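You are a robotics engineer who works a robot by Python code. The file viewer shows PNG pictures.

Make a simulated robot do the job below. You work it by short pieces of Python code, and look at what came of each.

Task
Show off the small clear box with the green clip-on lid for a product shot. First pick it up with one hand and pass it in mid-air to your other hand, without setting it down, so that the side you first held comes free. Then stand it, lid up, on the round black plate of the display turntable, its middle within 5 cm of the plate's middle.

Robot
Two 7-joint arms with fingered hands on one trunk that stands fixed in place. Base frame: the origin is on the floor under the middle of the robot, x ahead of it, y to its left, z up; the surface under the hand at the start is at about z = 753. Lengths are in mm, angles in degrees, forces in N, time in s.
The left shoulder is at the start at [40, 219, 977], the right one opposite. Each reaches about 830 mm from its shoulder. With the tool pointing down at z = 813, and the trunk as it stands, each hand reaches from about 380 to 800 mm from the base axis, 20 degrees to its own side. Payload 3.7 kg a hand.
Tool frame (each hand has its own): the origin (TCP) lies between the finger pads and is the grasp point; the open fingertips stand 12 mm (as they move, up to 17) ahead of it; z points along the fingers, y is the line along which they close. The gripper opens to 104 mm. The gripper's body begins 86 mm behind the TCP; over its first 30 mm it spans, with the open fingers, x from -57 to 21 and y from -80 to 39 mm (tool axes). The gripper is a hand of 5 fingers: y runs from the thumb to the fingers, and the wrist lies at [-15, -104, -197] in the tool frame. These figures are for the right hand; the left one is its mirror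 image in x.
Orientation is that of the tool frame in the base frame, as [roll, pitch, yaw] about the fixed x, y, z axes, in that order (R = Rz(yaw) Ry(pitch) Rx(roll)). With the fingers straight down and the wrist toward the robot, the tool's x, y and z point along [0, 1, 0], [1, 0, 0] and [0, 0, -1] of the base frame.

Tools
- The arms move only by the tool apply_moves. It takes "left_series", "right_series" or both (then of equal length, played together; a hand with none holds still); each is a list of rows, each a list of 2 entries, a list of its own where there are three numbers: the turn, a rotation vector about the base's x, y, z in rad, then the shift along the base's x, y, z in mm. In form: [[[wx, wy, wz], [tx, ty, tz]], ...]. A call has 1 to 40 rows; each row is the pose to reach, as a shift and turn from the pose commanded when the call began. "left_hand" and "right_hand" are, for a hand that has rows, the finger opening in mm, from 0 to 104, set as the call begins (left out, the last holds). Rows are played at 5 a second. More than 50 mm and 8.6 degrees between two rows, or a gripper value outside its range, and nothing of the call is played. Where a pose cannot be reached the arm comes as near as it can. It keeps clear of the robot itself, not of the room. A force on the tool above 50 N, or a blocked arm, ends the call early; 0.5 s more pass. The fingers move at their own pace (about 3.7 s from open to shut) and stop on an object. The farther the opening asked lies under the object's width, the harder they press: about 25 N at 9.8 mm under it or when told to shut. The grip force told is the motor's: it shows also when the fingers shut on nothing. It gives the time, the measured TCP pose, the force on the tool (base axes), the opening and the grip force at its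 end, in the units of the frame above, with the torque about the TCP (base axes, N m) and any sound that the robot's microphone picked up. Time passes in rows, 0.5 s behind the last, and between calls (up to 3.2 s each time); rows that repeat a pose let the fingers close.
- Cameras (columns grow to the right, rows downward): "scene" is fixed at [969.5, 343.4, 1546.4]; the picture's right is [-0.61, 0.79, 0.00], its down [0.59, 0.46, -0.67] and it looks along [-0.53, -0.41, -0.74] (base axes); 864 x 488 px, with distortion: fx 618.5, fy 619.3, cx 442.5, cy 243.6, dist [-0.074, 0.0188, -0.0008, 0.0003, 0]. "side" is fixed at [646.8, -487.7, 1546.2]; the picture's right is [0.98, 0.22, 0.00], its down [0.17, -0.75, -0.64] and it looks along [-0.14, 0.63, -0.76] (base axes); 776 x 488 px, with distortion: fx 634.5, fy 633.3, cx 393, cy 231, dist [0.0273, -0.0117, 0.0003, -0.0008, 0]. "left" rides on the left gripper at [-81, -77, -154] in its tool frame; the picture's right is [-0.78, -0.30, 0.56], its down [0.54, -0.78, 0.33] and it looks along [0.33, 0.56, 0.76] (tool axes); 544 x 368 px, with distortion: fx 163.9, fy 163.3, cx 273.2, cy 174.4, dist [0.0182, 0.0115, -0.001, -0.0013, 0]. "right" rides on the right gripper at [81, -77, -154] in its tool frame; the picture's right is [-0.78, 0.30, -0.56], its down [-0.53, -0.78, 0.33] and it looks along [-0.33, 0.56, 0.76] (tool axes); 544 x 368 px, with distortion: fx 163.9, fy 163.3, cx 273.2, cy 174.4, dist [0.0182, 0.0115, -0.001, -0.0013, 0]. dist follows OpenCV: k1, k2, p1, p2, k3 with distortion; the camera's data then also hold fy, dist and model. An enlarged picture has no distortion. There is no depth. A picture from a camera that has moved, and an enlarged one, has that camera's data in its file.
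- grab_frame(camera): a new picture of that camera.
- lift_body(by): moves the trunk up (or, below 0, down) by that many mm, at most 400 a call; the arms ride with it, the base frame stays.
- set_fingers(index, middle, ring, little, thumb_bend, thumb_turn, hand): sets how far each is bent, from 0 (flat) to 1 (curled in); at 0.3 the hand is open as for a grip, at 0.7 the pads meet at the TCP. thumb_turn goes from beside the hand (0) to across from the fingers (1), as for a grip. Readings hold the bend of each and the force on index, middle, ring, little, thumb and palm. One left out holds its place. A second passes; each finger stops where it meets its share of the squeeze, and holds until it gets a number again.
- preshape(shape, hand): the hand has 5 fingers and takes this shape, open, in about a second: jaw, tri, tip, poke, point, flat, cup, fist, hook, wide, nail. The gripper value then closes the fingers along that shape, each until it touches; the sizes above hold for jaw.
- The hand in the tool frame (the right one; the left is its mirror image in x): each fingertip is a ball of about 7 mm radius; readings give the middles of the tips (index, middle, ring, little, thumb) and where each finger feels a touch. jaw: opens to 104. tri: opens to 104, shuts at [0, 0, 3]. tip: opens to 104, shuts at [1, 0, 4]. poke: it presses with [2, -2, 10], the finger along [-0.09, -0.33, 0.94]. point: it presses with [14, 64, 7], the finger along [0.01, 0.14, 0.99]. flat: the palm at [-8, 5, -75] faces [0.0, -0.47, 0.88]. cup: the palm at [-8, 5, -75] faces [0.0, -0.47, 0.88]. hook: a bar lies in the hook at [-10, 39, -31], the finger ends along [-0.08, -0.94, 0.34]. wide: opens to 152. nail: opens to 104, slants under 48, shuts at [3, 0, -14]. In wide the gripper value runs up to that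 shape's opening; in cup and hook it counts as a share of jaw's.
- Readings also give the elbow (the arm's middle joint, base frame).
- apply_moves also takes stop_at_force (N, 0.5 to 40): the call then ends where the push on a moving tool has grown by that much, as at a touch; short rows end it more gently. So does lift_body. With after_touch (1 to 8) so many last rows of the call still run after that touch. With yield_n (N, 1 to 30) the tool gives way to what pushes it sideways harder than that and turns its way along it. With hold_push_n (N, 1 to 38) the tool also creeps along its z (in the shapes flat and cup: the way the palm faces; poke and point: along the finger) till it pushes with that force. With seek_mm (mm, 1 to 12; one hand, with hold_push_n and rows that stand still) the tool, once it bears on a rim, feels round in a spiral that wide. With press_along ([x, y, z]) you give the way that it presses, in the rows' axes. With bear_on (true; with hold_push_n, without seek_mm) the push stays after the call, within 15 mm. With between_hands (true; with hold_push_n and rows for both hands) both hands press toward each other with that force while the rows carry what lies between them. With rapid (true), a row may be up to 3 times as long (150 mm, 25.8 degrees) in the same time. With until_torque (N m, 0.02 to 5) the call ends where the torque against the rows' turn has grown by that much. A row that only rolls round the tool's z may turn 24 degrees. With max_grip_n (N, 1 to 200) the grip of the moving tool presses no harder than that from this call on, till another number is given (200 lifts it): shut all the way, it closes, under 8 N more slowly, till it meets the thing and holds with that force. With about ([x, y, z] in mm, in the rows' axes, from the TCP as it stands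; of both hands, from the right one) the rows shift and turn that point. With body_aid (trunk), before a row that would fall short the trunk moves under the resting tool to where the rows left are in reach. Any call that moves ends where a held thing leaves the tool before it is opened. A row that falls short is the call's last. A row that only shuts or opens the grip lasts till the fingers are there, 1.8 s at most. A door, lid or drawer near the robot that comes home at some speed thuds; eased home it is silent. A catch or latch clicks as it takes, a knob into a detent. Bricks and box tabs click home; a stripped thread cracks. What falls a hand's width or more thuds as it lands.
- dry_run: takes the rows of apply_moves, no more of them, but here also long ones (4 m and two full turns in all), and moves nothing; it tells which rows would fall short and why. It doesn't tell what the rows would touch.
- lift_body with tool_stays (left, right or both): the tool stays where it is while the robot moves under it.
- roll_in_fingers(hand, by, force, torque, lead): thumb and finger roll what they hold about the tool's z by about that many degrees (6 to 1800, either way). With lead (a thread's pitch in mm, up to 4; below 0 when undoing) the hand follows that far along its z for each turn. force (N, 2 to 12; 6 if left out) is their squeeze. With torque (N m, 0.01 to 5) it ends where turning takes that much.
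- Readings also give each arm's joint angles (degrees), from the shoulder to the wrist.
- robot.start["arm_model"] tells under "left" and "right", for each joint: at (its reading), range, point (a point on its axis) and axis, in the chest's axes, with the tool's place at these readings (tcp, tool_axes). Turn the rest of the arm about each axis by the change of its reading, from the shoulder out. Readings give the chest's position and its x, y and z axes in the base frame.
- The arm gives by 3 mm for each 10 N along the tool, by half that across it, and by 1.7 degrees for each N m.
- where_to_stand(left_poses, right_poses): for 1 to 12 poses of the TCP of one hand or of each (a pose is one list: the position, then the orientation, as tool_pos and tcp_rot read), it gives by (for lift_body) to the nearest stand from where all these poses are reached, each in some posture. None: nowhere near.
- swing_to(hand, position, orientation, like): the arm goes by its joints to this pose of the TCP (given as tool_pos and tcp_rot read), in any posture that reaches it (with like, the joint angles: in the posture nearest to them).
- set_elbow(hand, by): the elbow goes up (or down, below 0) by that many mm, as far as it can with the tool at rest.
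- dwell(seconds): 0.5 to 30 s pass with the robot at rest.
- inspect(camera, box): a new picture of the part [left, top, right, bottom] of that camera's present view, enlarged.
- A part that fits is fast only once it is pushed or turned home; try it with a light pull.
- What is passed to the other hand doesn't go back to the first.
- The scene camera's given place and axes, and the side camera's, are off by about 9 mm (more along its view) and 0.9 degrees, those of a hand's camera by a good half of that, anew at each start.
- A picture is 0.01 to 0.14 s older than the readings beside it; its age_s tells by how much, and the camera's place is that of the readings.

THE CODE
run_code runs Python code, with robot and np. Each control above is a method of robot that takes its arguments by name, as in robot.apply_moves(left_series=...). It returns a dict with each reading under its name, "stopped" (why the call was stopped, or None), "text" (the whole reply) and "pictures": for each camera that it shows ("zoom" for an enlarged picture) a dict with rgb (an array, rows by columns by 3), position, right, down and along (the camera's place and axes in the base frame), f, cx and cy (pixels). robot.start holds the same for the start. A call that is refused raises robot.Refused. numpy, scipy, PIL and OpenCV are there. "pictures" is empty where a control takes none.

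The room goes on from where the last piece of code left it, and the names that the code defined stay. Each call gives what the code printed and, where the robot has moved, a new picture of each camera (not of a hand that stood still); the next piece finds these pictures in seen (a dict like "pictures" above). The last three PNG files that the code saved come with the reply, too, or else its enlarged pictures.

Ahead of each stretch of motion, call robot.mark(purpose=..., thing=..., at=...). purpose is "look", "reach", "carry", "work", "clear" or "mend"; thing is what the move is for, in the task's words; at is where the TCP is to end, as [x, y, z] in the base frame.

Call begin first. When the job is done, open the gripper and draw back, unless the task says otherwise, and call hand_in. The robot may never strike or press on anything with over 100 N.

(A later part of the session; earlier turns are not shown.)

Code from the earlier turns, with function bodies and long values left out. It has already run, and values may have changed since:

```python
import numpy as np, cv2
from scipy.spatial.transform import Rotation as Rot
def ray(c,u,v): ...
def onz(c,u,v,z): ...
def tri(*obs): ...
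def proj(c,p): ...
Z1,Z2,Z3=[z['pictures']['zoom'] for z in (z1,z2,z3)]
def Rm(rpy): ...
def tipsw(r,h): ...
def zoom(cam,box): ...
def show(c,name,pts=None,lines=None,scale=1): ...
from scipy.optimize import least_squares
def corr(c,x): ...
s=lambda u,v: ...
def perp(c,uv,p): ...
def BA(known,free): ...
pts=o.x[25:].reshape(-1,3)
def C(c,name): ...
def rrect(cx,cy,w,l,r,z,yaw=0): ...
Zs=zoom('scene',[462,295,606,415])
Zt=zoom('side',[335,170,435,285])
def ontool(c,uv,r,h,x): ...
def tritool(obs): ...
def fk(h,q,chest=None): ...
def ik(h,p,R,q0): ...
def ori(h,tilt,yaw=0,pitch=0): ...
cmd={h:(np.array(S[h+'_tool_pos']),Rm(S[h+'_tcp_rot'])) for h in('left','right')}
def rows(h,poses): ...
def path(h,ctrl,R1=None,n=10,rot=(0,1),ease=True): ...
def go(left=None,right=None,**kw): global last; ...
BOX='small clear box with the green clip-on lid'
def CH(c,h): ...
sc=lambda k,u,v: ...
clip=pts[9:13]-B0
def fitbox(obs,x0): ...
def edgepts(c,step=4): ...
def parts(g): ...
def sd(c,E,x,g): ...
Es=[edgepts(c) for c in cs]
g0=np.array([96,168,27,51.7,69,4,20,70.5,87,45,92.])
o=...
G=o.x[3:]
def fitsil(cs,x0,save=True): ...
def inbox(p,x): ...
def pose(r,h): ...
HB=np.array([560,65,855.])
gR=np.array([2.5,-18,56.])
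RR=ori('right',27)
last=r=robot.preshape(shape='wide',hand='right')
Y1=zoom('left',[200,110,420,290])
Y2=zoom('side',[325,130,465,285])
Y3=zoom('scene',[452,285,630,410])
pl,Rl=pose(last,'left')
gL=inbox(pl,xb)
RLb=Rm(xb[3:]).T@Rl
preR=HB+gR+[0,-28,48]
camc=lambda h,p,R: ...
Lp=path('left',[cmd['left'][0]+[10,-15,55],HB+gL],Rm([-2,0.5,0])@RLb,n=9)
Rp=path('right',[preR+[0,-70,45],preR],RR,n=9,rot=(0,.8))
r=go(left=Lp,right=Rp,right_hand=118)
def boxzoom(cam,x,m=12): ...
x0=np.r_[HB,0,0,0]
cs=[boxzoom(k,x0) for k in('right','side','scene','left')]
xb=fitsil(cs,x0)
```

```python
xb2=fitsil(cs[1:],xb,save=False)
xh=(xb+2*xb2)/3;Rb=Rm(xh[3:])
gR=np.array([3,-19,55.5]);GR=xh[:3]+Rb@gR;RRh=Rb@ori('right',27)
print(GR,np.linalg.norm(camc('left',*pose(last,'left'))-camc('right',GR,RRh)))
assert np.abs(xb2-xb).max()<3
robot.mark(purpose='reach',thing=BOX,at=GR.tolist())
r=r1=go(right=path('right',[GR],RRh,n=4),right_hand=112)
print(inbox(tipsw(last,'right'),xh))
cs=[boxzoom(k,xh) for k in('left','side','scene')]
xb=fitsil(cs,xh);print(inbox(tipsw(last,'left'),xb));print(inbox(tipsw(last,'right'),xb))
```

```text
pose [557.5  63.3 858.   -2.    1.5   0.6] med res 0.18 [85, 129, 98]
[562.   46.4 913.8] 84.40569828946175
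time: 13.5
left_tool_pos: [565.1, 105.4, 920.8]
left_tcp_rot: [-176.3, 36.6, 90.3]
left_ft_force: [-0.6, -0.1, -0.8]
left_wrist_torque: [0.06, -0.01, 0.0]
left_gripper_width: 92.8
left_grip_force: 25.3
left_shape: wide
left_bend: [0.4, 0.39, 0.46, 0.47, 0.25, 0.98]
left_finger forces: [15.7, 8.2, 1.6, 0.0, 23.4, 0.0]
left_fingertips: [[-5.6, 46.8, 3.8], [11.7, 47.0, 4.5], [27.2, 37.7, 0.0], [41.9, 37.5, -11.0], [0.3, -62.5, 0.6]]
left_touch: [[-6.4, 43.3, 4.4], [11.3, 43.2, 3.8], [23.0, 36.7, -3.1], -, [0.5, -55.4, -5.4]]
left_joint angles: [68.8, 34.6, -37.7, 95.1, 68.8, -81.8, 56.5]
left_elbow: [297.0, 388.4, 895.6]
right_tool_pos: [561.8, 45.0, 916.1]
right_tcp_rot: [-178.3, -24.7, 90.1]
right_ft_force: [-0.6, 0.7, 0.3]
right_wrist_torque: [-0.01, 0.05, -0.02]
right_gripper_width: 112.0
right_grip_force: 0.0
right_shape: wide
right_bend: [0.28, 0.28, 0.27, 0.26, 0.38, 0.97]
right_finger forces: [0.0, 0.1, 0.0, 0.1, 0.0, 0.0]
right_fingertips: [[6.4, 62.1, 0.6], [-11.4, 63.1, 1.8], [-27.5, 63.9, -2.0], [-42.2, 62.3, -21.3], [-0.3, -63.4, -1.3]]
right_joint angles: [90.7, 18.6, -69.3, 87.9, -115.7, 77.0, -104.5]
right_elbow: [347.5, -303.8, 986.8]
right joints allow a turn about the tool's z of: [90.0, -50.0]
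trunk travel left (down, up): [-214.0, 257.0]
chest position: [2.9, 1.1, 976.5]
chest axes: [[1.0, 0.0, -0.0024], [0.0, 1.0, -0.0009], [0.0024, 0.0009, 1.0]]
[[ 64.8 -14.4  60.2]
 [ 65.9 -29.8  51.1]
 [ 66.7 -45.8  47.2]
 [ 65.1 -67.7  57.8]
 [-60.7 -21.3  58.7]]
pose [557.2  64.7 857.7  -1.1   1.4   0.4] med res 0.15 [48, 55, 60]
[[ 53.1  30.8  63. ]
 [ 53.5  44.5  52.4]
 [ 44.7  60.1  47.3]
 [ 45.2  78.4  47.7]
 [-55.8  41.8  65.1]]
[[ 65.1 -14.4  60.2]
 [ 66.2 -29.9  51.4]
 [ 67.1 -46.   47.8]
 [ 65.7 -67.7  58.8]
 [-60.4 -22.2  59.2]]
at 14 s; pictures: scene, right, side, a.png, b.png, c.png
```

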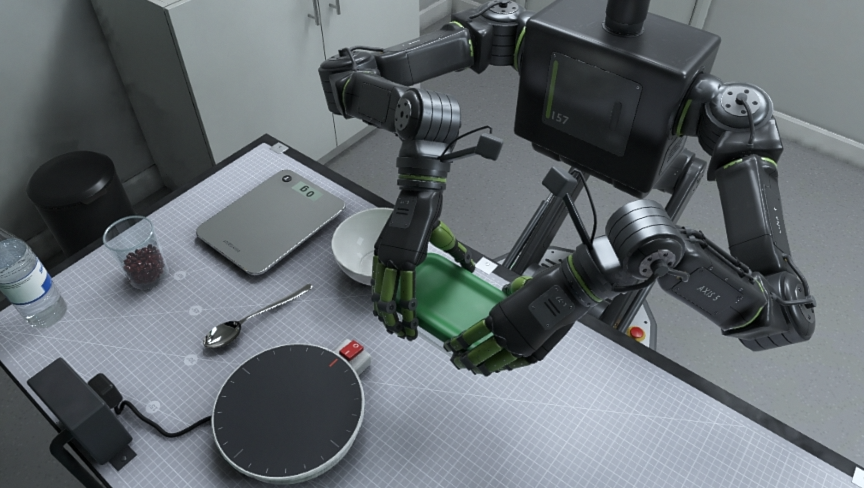

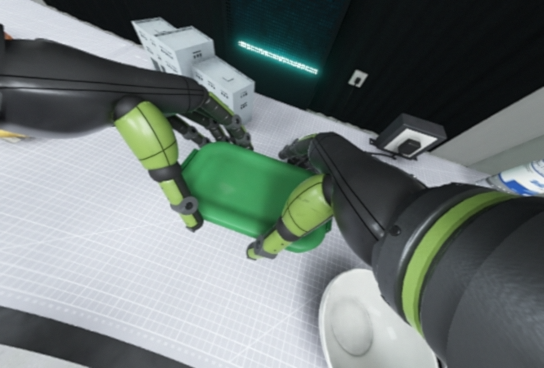

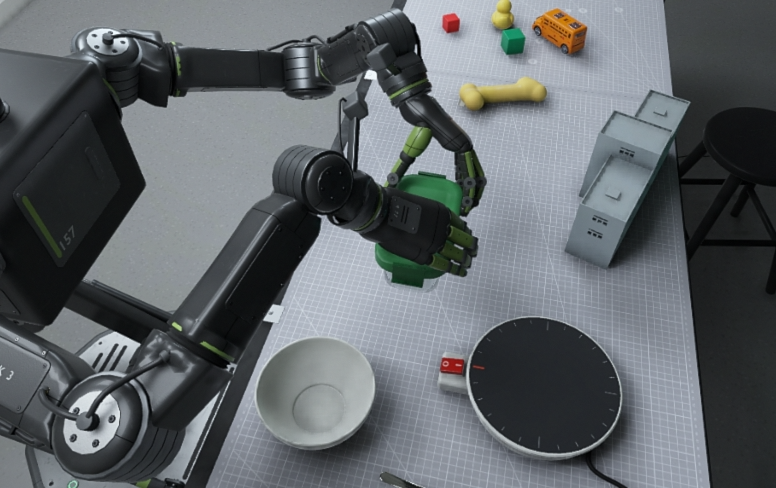

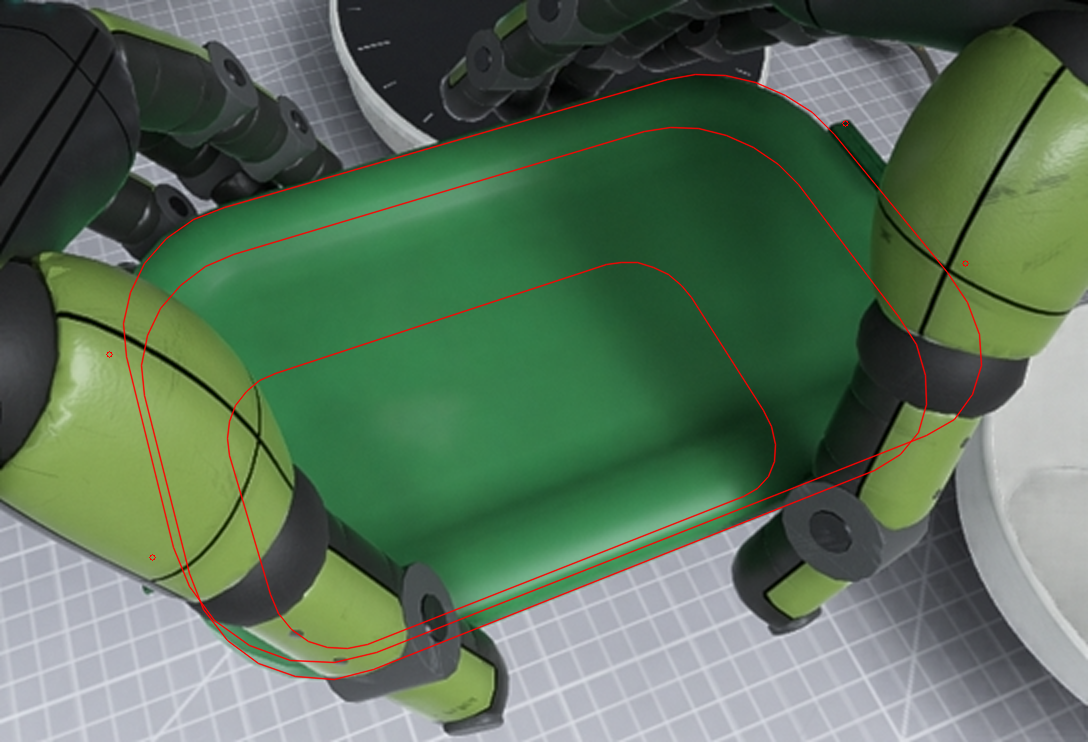

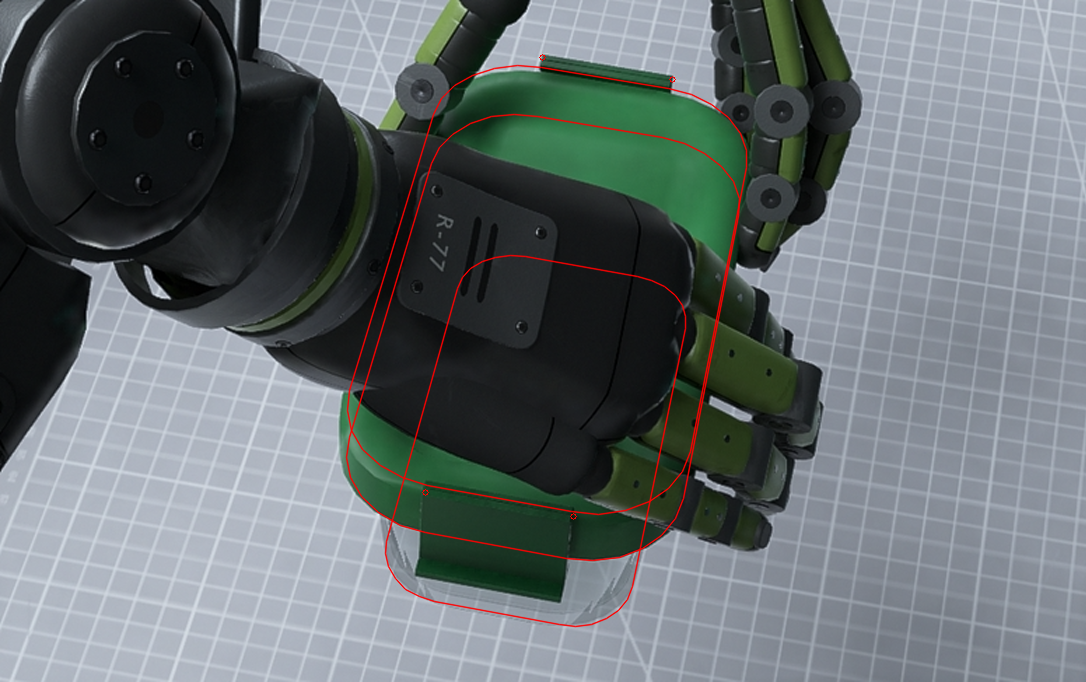

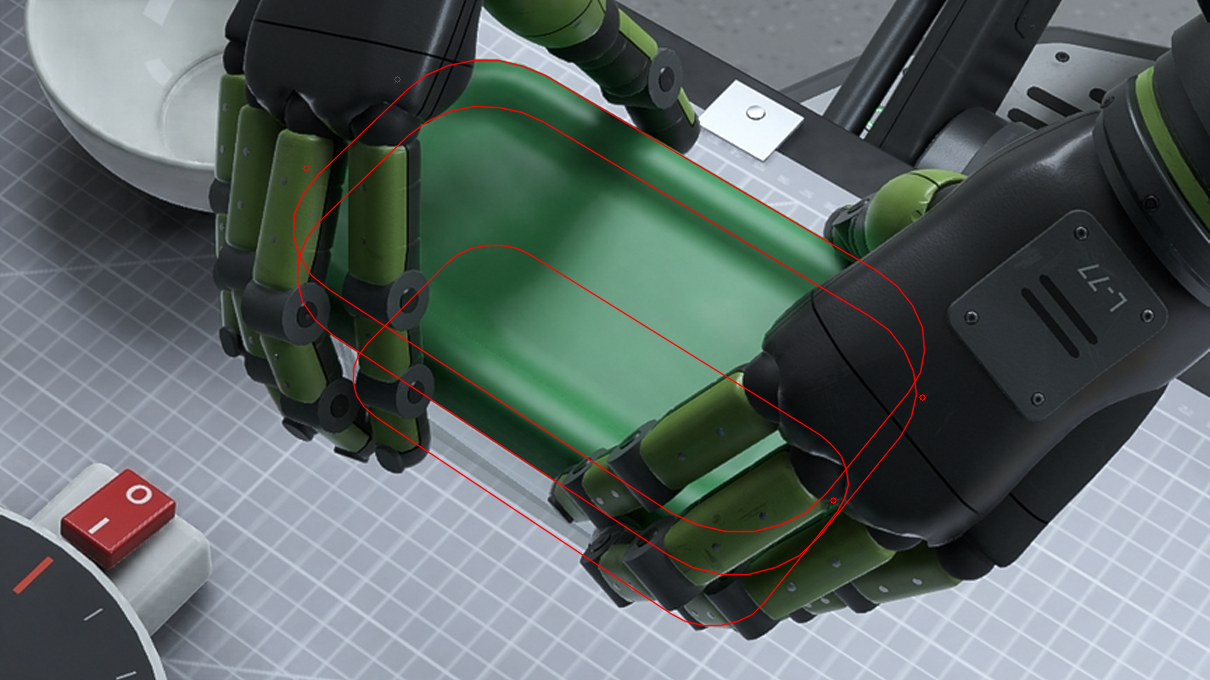

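```python
r=r2=go(right=[cmd['right']],right_hand=78)
cs=[boxzoom(k,xh) for k in('left','side','scene')]
xb=fitsil(cs,xh);print(inbox(tipsw(last,'left'),xb));print(inbox(tipsw(last,'right'),xb))
```

```text
time: 14.8
left_tool_pos: [565.2, 105.4, 919.5]
left_tcp_rot: [-176.2, 36.5, 90.7]
left_ft_force: [3.6, -0.2, -2.2]
left_mean force: [1.16, 0.09, -1.24]
left_wrist_torque: [0.06, 0.0, 0.1]
left_gripper_width: 92.8
left_grip_force: 25.2
left_shape: wide
left_bend: [0.4, 0.39, 0.46, 0.47, 0.26, 0.98]
left_finger forces: [17.0, 8.7, 1.8, 0.1, 23.1, 0.0]
left_fingertips: [[-5.6, 46.8, 3.8], [11.7, 47.0, 4.5], [27.2, 37.7, 0.0], [41.9, 37.5, -11.0], [0.3, -62.5, 0.6]]
left_touch: [[-5.6, 43.2, 4.0], [11.3, 43.5, 4.9], [23.7, 36.4, -3.3], -, [1.1, -55.1, -4.8]]
left_joint angles: [68.8, 34.6, -37.7, 95.0, 68.6, -81.7, 56.6]
left_elbow: [297.0, 388.4, 895.6]
right_tool_pos: [561.1, 44.4, 914.6]
right_tcp_rot: [-178.3, -24.7, 90.2]
right_ft_force: [-3.5, -0.6, 0.7]
right_mean force: [-0.68, -0.18, 0.17]
right_wrist_torque: [0.0, -0.03, 0.07]
right_gripper_width: 86.6
right_grip_force: 22.0
right_shape: wide
right_bend: [0.36, 0.37, 0.38, 0.42, 0.37, 0.98]
right_finger forces: [14.2, 5.2, 4.7, 0.0, 26.9, 0.0]
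right_fingertips: [[6.3, 51.2, 3.7], [-11.2, 50.0, 4.2], [-27.9, 49.4, 0.3], [-43.5, 46.7, -13.6], [0.3, -55.3, 2.0]]
right_touch: [[6.6, 46.5, 0.3], [-10.3, 47.3, 1.2], [-27.3, 46.5, -7.9], -, [0.0, -50.3, -10.3]]
right_joint angles: [90.7, 18.6, -69.2, 88.0, -115.7, 76.9, -104.6]
right_elbow: [346.8, -302.2, 986.7]
right joints allow a turn about the tool's z of: [90.0, -50.0]
trunk travel left (down, up): [-214.0, 257.0]
chest position: [2.8, 0.9, 976.5]
chest axes: [[1.0, 0.0, -0.0024], [0.0, 1.0, -0.0008], [0.0024, 0.0008, 1.0]]
pose [558.   64.9 857.4  -1.5   1.4   0.7] med res 0.18 [46, 51, 50]
[[ 52.7  30.1  62. ]
 [ 53.1  43.9  51.5]
 [ 44.2  59.5  46.6]
 [ 44.7  77.9  47.2]
 [-56.3  41.   64.5]]
[[ 52.6 -14.6  56. ]
 [ 51.5 -30.1  47.8]
 [ 50.9 -46.8  43.9]
 [ 48.3 -67.   49.5]
 [-53.8 -21.2  55.1]]
at 15 s; pictures: scene, right, side, a.png, b.png, c.png
```

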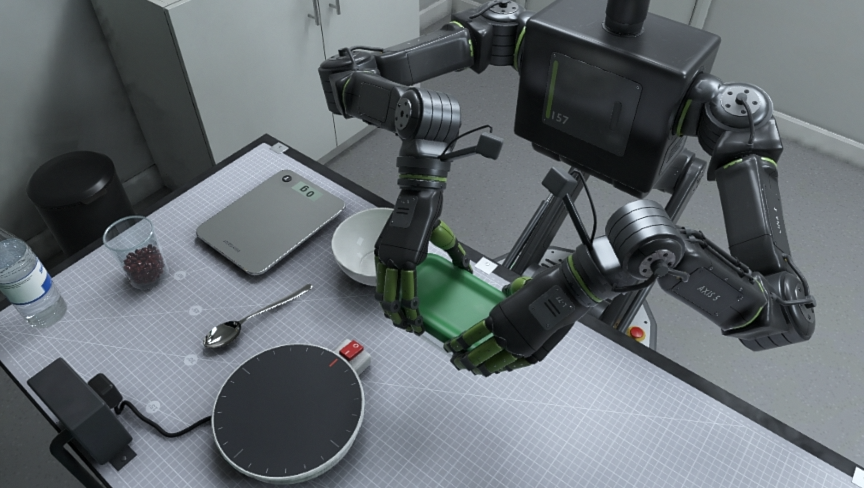

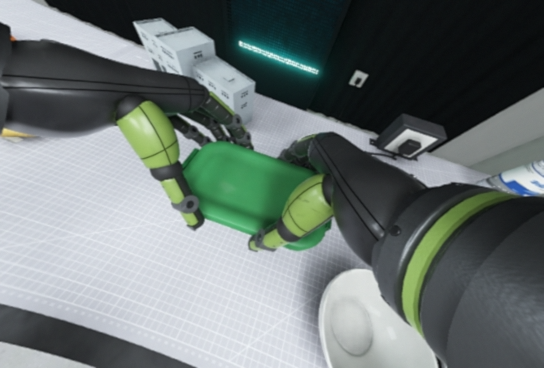

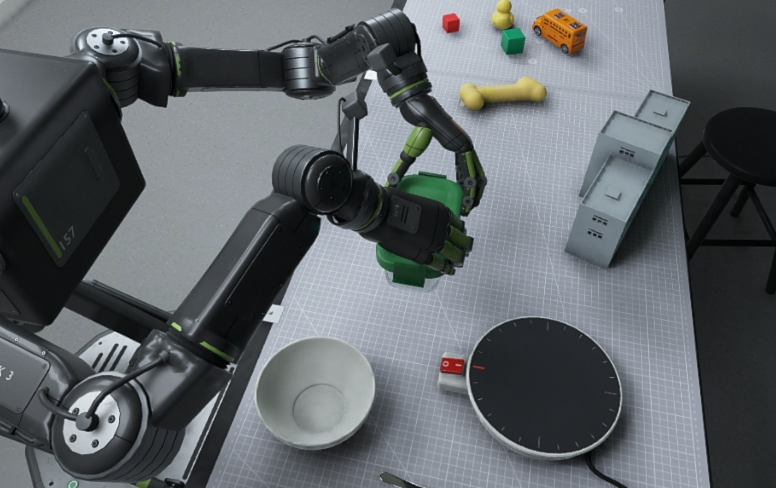

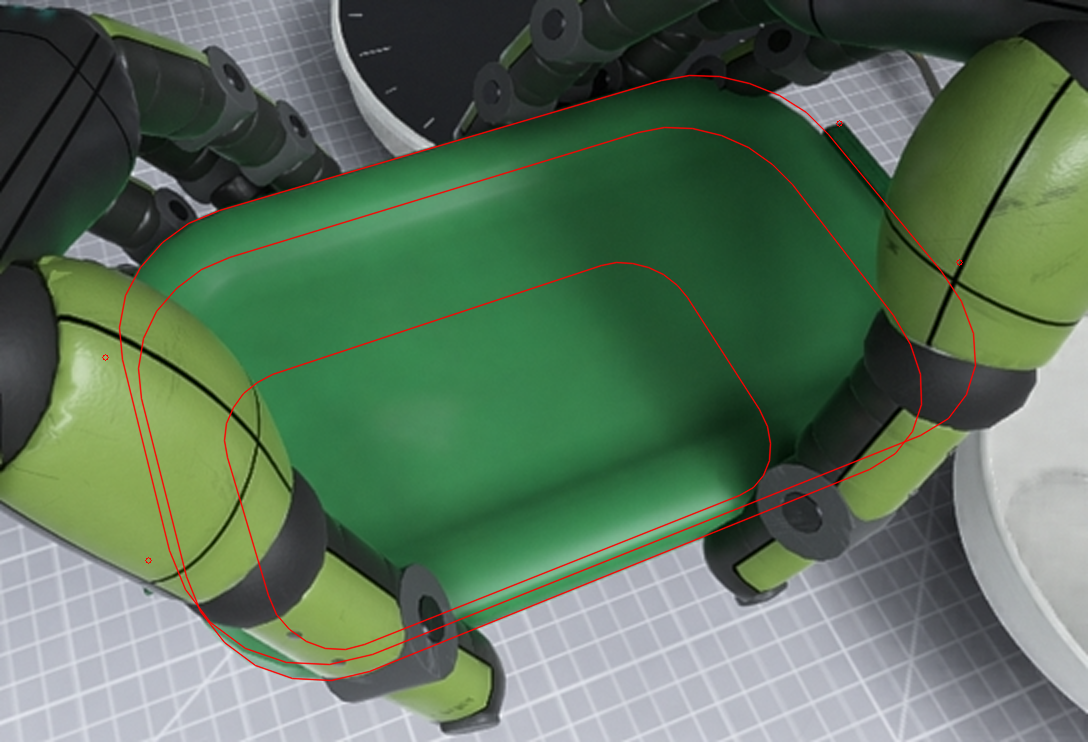

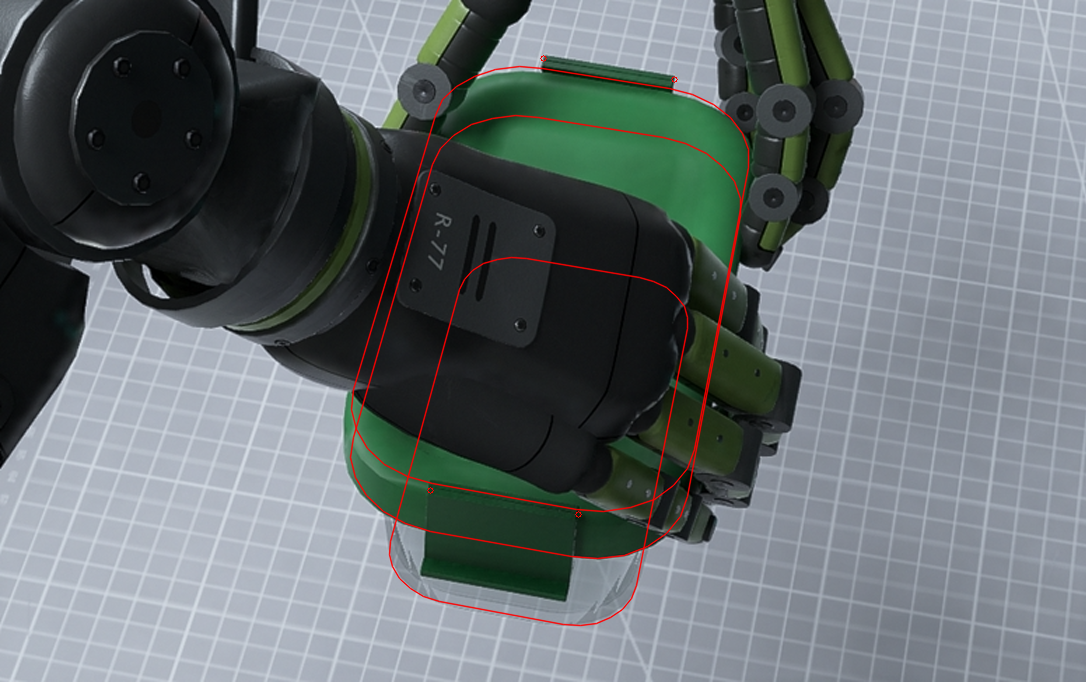

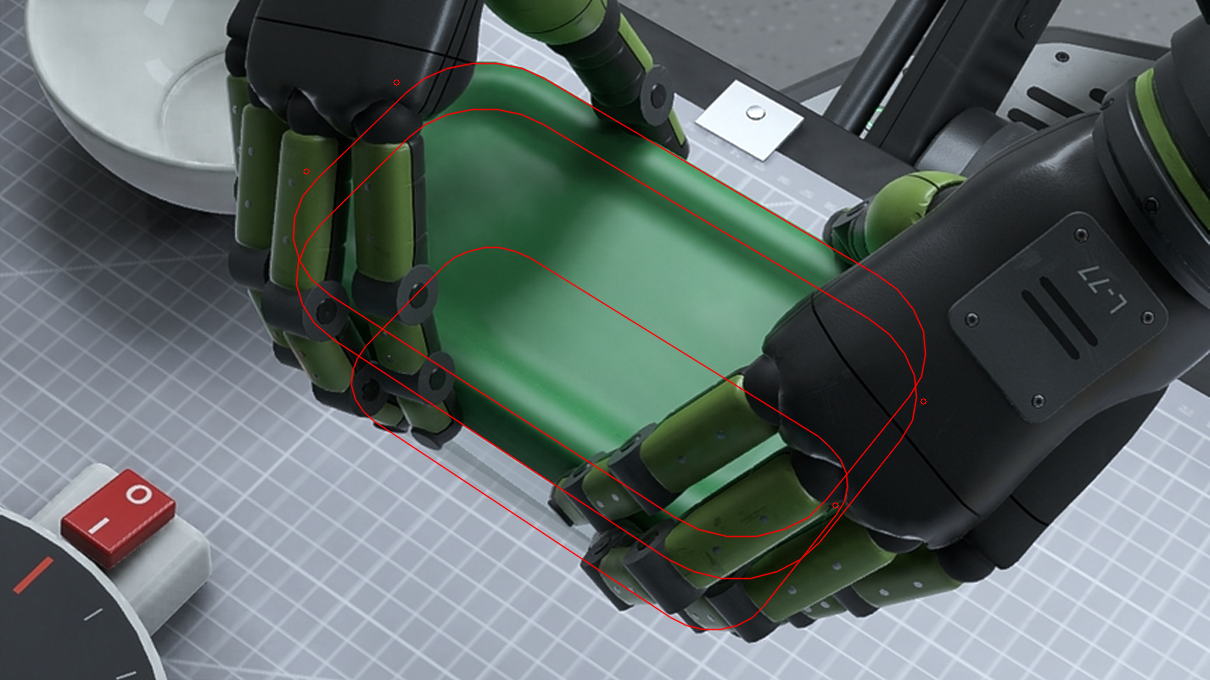

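```python
LE=np.array([540,250,1010.])
robot.mark(purpose='clear',thing=BOX,at=LE.tolist())
r=r3=go(left=[cmd['left']],left_hand=120)
assert not r['stopped'] and max(r['left_finger forces'])<1 and r['right_finger forces'][4]>10 and r['left_gripper_width']>110
r=r4=go(left=path('left',[cmd['left'][0]+[0,50,55],LE],n=7))
cs=[boxzoom(k,xh) for k in('right','side','scene','left')]
xb=fitsil(cs,xh);xb2=fitsil(cs[1:],xh);print(inbox(tipsw(last,'right'),xb2))
```

```text
time: 16.1
left_tool_pos: [564.8, 106.6, 920.2]
left_tcp_rot: [-176.2, 36.6, 90.5]
left_ft_force: [-0.3, -0.6, -0.4]
left_mean force: [0.86, 0.39, -0.57]
left_wrist_torque: [0.0, -0.01, 0.03]
left_gripper_width: 118.1
left_grip_force: 0.0
left_shape: wide
left_bend: [0.25, 0.26, 0.25, 0.23, 0.05, 1.0]
left_finger forces: [0.0, 0.1, 0.0, 0.0, 0.0, 0.0]
left_fingertips: [[-6.1, 64.5, 0.7], [11.1, 67.1, -1.1], [28.0, 68.2, -3.8], [42.7, 62.4, -23.0], [2.8, -68.4, -3.2]]
left_joint angles: [68.7, 34.6, -37.7, 95.1, 68.8, -81.7, 56.5]
left_elbow: [295.7, 389.5, 895.3]
right_tool_pos: [562.5, 45.1, 914.3]
right_tcp_rot: [-178.2, -24.6, 90.1]
right_ft_force: [0.2, 0.8, 0.4]
right_mean force: [-1.32, 0.06, -0.13]
right_wrist_torque: [-0.01, 0.01, 0.01]
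right_gripper_width: 86.6
right_grip_force: 22.8
right_shape: wide
right_bend: [0.37, 0.37, 0.39, 0.42, 0.37, 0.98]
right_finger forces: [13.8, 4.8, 3.5, 0.0, 22.7, 0.0]
right_fingertips: [[6.3, 51.2, 3.7], [-11.2, 50.0, 4.2], [-28.4, 47.6, -0.1], [-43.5, 46.7, -13.6], [-1.1, -56.6, 2.2]]
right_touch: [[6.3, 45.6, 1.5], [-9.7, 46.2, 1.3], [-27.1, 47.7, -7.4], -, [0.6, -50.7, -11.1]]
right_joint angles: [90.7, 18.6, -69.3, 87.9, -115.8, 77.0, -104.5]
right_elbow: [349.0, -302.3, 988.2]
left joints allow a turn about the tool's z of: [120.0, -110.0]
trunk travel left (down, up): [-214.0, 257.0]
chest position: [2.8, 0.9, 976.5]
chest axes: [[1.0, 0.0, -0.0024], [0.0, 1.0, -0.0008], [0.0024, 0.0008, 1.0]]
time: 18.7
left_tool_pos: [539.2, 250.1, 1013.1]
left_tcp_rot: [-176.2, 36.6, 90.5]
left_ft_force: [0.0, 0.9, 0.0]
left_wrist_torque: [-0.02, 0.01, -0.02]
left_gripper_width: 115.8
left_grip_force: 0.0
left_shape: wide
left_bend: [0.25, 0.26, 0.25, 0.19, 0.03, 0.98]
left_finger forces: [0.1, 0.1, 0.0, 0.1, 0.0, 0.0]
left_fingertips: [[-6.1, 64.5, 0.7], [11.1, 67.1, -1.1], [28.0, 68.2, -3.8], [44.6, 64.6, -25.5], [0.3, -66.7, -3.8]]
left_joint angles: [77.4, 46.5, -27.6, 85.3, 83.1, -94.4, 42.4]
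left_elbow: [264.4, 442.4, 943.3]
right_tool_pos: [562.4, 45.3, 914.4]
right_tcp_rot: [-178.2, -24.6, 90.1]
right_ft_force: [0.3, 0.5, -0.5]
right_wrist_torque: [-0.03, 0.0, 0.04]
right_gripper_width: 86.8
right_grip_force: 22.2
right_shape: wide
right_bend: [0.37, 0.37, 0.39, 0.42, 0.36, 0.98]
right_finger forces: [12.0, 5.5, 4.0, 0.0, 21.8, 0.0]
right_fingertips: [[6.3, 51.2, 3.7], [-11.2, 50.0, 4.2], [-28.4, 47.6, -0.1], [-43.5, 46.7, -13.6], [-1.1, -56.6, 2.2]]
right_touch: [[6.9, 47.0, 0.0], [-10.3, 47.2, 1.2], [-27.3, 47.3, -7.8], -, [-0.1, -51.2, -10.6]]
right_joint angles: [90.6, 18.6, -69.3, 87.9, -115.7, 77.0, -104.5]
right_elbow: [345.7, -303.0, 986.7]
left joints allow a turn about the tool's z of: [90.0, -100.0]
trunk travel left (down, up): [-214.0, 257.0]
chest position: [1.5, 1.3, 975.6]
chest axes: [[1.0, 0.0, -0.0022], [0.0, 1.0, -0.0013], [0.0022, 0.0013, 1.0]]
pose [558.4  63.  856.2  -2.3   1.4   0.7] med res 0.58 [143, 85, 166, 124]
pose [559.   62.9 856.4  -2.3   0.9   0.7] med res 0.33 [85, 166, 124]
[[ 53.4 -12.5  56.2]
 [ 52.1 -27.9  47.8]
 [ 49.7 -45.2  43.9]
 [ 49.  -64.7  49.2]
 [-54.4 -20.1  55.5]]
at 19 s; pictures: scene, left, side, a.png, b.png, c.png
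```

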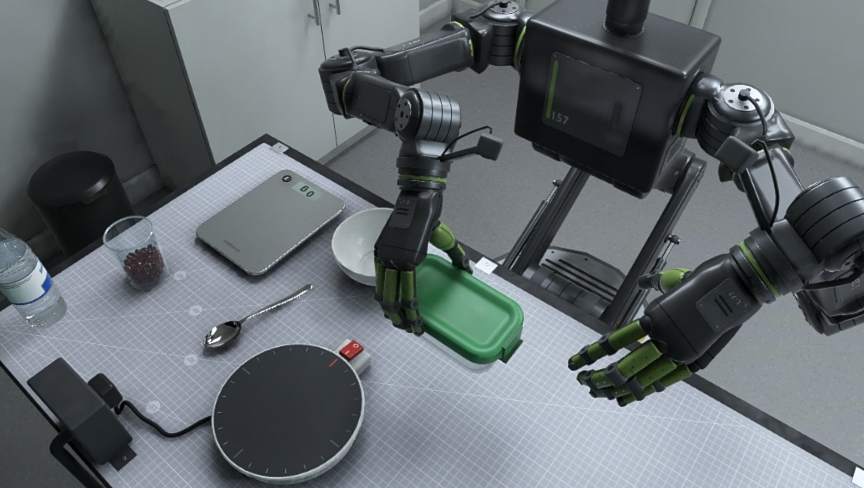

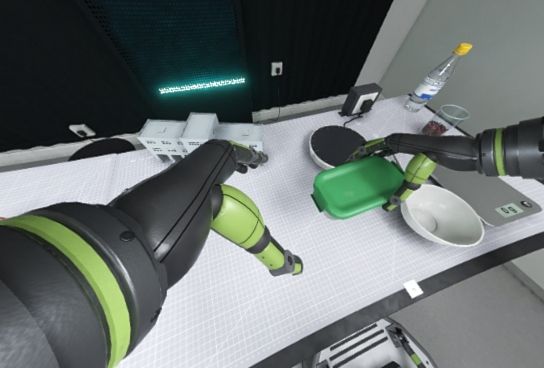

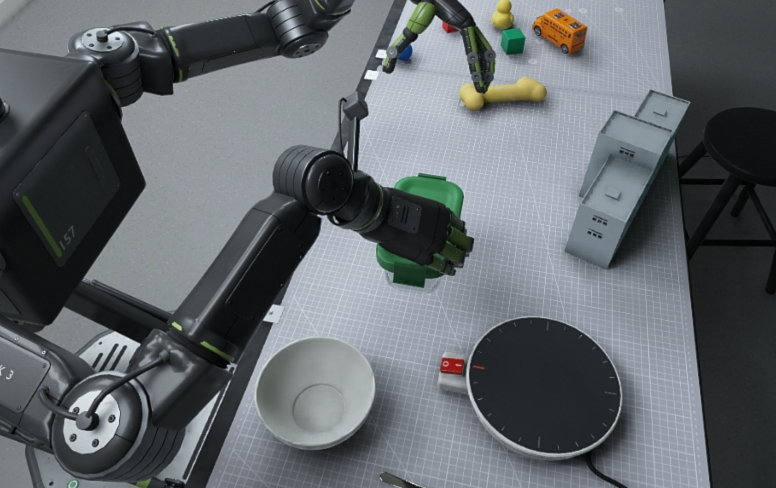

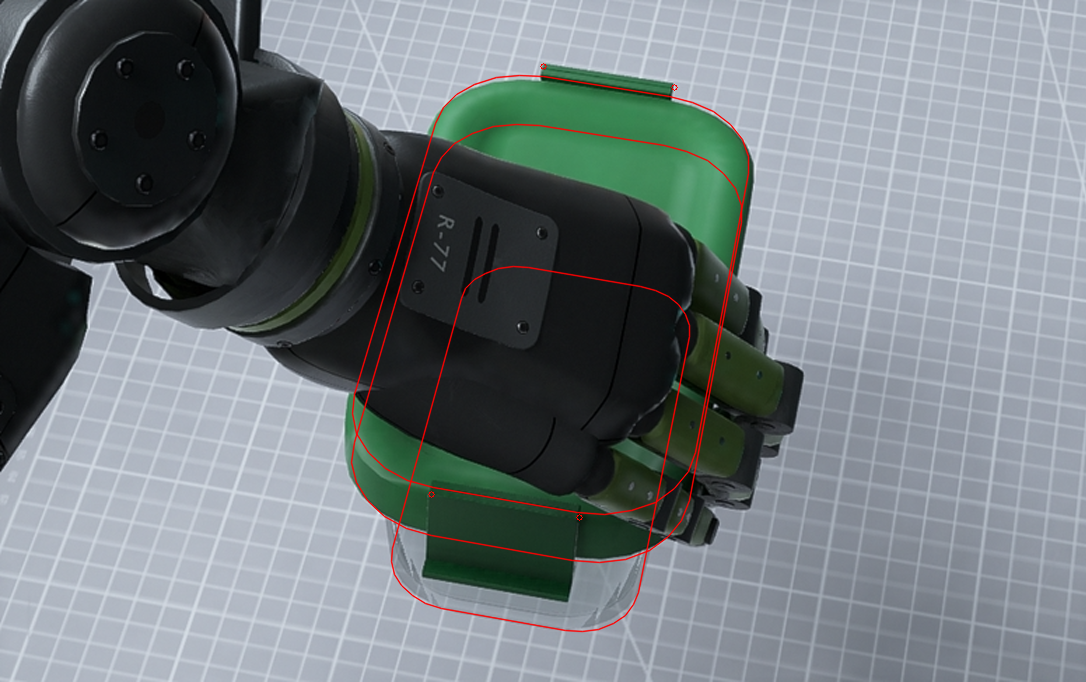

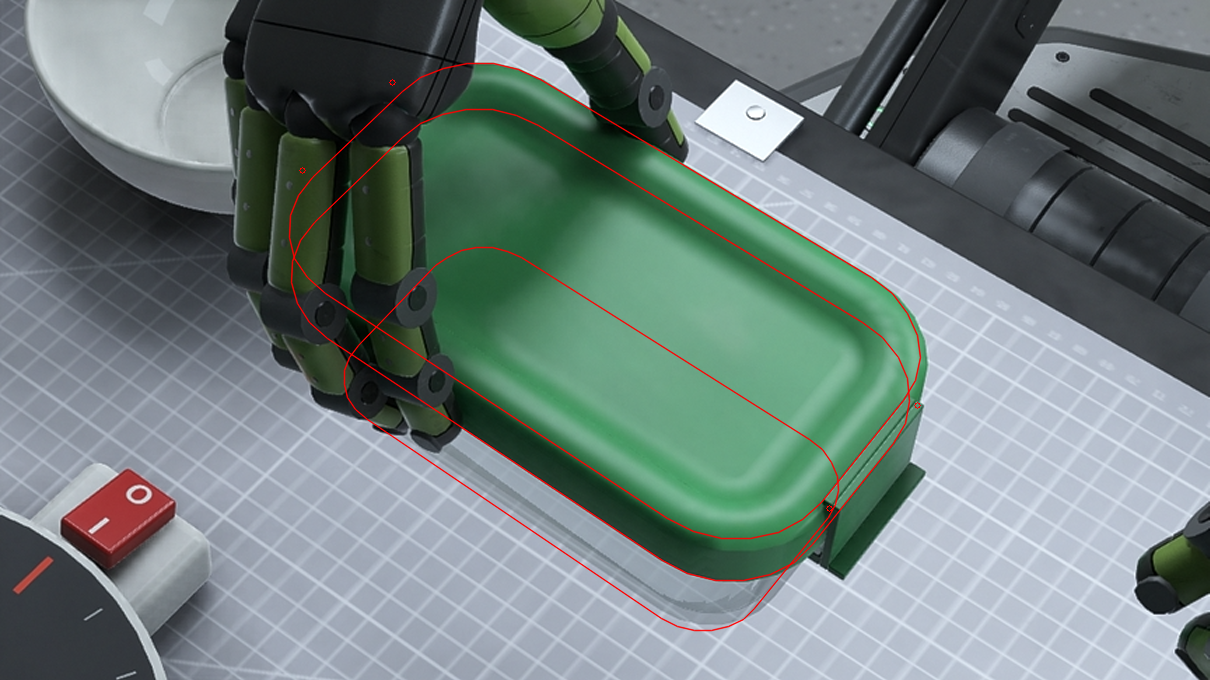

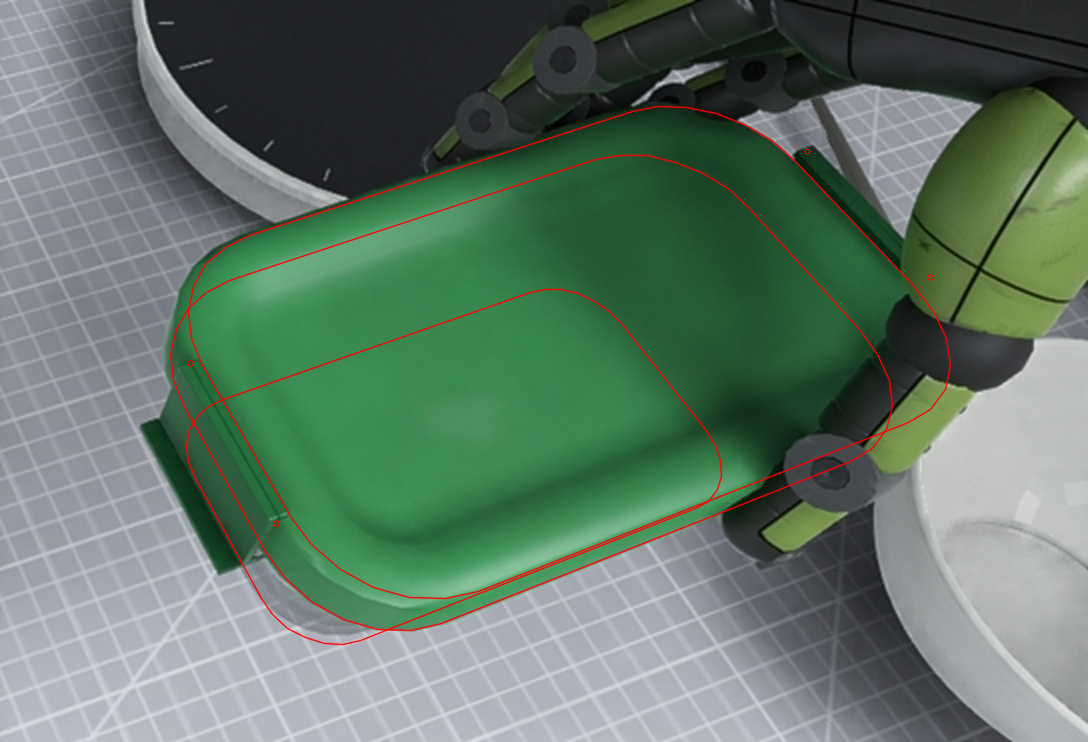

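```python
xr=np.array([558.7,63.5,856.4,-2.4,1.0,0.6])
pr,Rr_=pose(last,'right');gR=inbox(pr,xr);RRb=Rm(xr[3:]).T@Rr_
PL=pts[3:7].mean(0);Ry=Rm([0,0,-18])
TP=PL+Ry@gR;TR=Ry@RRb;print(PL,TP)
above=TP+[0,0,9]
Rp=path('right',[above+[-12,8,62],above],TR,n=11,rot=(0,.85))
d=robot.dry_run(right_series=rows('right',Rp+[(TP+[0,0,-4],TR),(TP+[-15,-30,60],TR),([620,-190,1000],TR)]));print(d['text'])
assert d['text'].startswith('every row')
robot.mark(purpose='carry',thing=BOX,at=TP.tolist())
r=r5=go(right=Rp)
x0=np.r_[PL+[0,0,10],0,0,-18]
cs=[boxzoom(k,x0,25) for k in('left','side','scene','right')]
xb=fitsil(cs,x0);xb2=fitsil(cs[:3],x0);print(inbox(tipsw(last,'right'),xb2))
```

```text
[750.2 -60.5 792.9] [746.2 -80.9 850.2]
every row is in reach
right fingertips at the last pose, as now bent (base frame): [[671.0, -199.0, 1000.0], [665.0, -213.0, 992.0], [658.0, -229.0, 988.0], [651.0, -247.0, 993.0], [566.0, -172.0, 1000.0]]
time: 21.4
left_tool_pos: [539.7, 250.1, 1012.0]
left_tcp_rot: [-176.2, 36.6, 90.5]
left_ft_force: [0.3, 0.3, -1.2]
left_wrist_torque: [0.0, -0.01, 0.03]
left_gripper_width: 115.8
left_grip_force: 0.2
left_shape: wide
left_bend: [0.25, 0.26, 0.25, 0.19, 0.03, 0.98]
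left_finger forces: [0.0, 0.0, 0.0, 0.1, 0.0, 0.0]
left_fingertips: [[-6.1, 64.5, 0.7], [11.1, 67.1, -1.1], [28.0, 68.2, -3.8], [44.6, 64.6, -25.5], [0.3, -66.7, -3.8]]
left_joint angles: [77.5, 46.4, -27.6, 85.3, 83.1, -94.4, 42.6]
left_elbow: [263.4, 442.6, 946.2]
right_tool_pos: [748.0, -81.9, 862.8]
right_tcp_rot: [-179.2, -27.1, 72.0]
right_ft_force: [1.2, 0.1, 0.6]
right_wrist_torque: [-0.02, -0.01, 0.01]
right_gripper_width: 86.2
right_grip_force: 21.0
right_shape: wide
right_bend: [0.36, 0.37, 0.38, 0.42, 0.37, 0.98]
right_finger forces: [12.9, 6.1, 4.3, 0.1, 23.5, 0.0]
right_fingertips: [[6.3, 51.2, 3.7], [-11.9, 50.5, 3.8], [-26.9, 49.4, 0.1], [-43.5, 46.7, -13.6], [-0.7, -55.9, 1.9]]
right_touch: [[6.3, 47.0, -1.2], [-9.6, 47.2, 0.7], [-27.5, 47.8, -7.5], -, [0.3, -50.0, -10.0]]
right_joint angles: [88.8, 12.8, -70.3, 43.3, -117.2, 59.5, -122.2]
right_elbow: [354.1, -271.9, 976.0]
right joints allow a turn about the tool's z of: [20.0, -30.0]
trunk travel left (down, up): [-214.0, 257.0]
chest position: [1.9, 1.1, 975.6]
chest axes: [[1.0, 0.0, -0.0027], [0.0, 1.0, -0.0011], [0.0027, 0.0011, 1.0]]
pose [748.1 -61.2 805.   -0.2   2.6 -17.8] med res 0.47 [68, 81, 24, 82]
pose [748.9 -61.9 805.3  -0.6   2.  -17.8] med res 0.41 [68, 81, 24]
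[[ 54.5 -12.4  58.2]
 [ 54.  -28.5  49.7]
 [ 53.  -43.5  46. ]
 [ 50.3 -64.5  50.3]
 [-52.5 -19.7  54.2]]
at 21 s; pictures: scene, right, side, a.png, b.png, c.png
```

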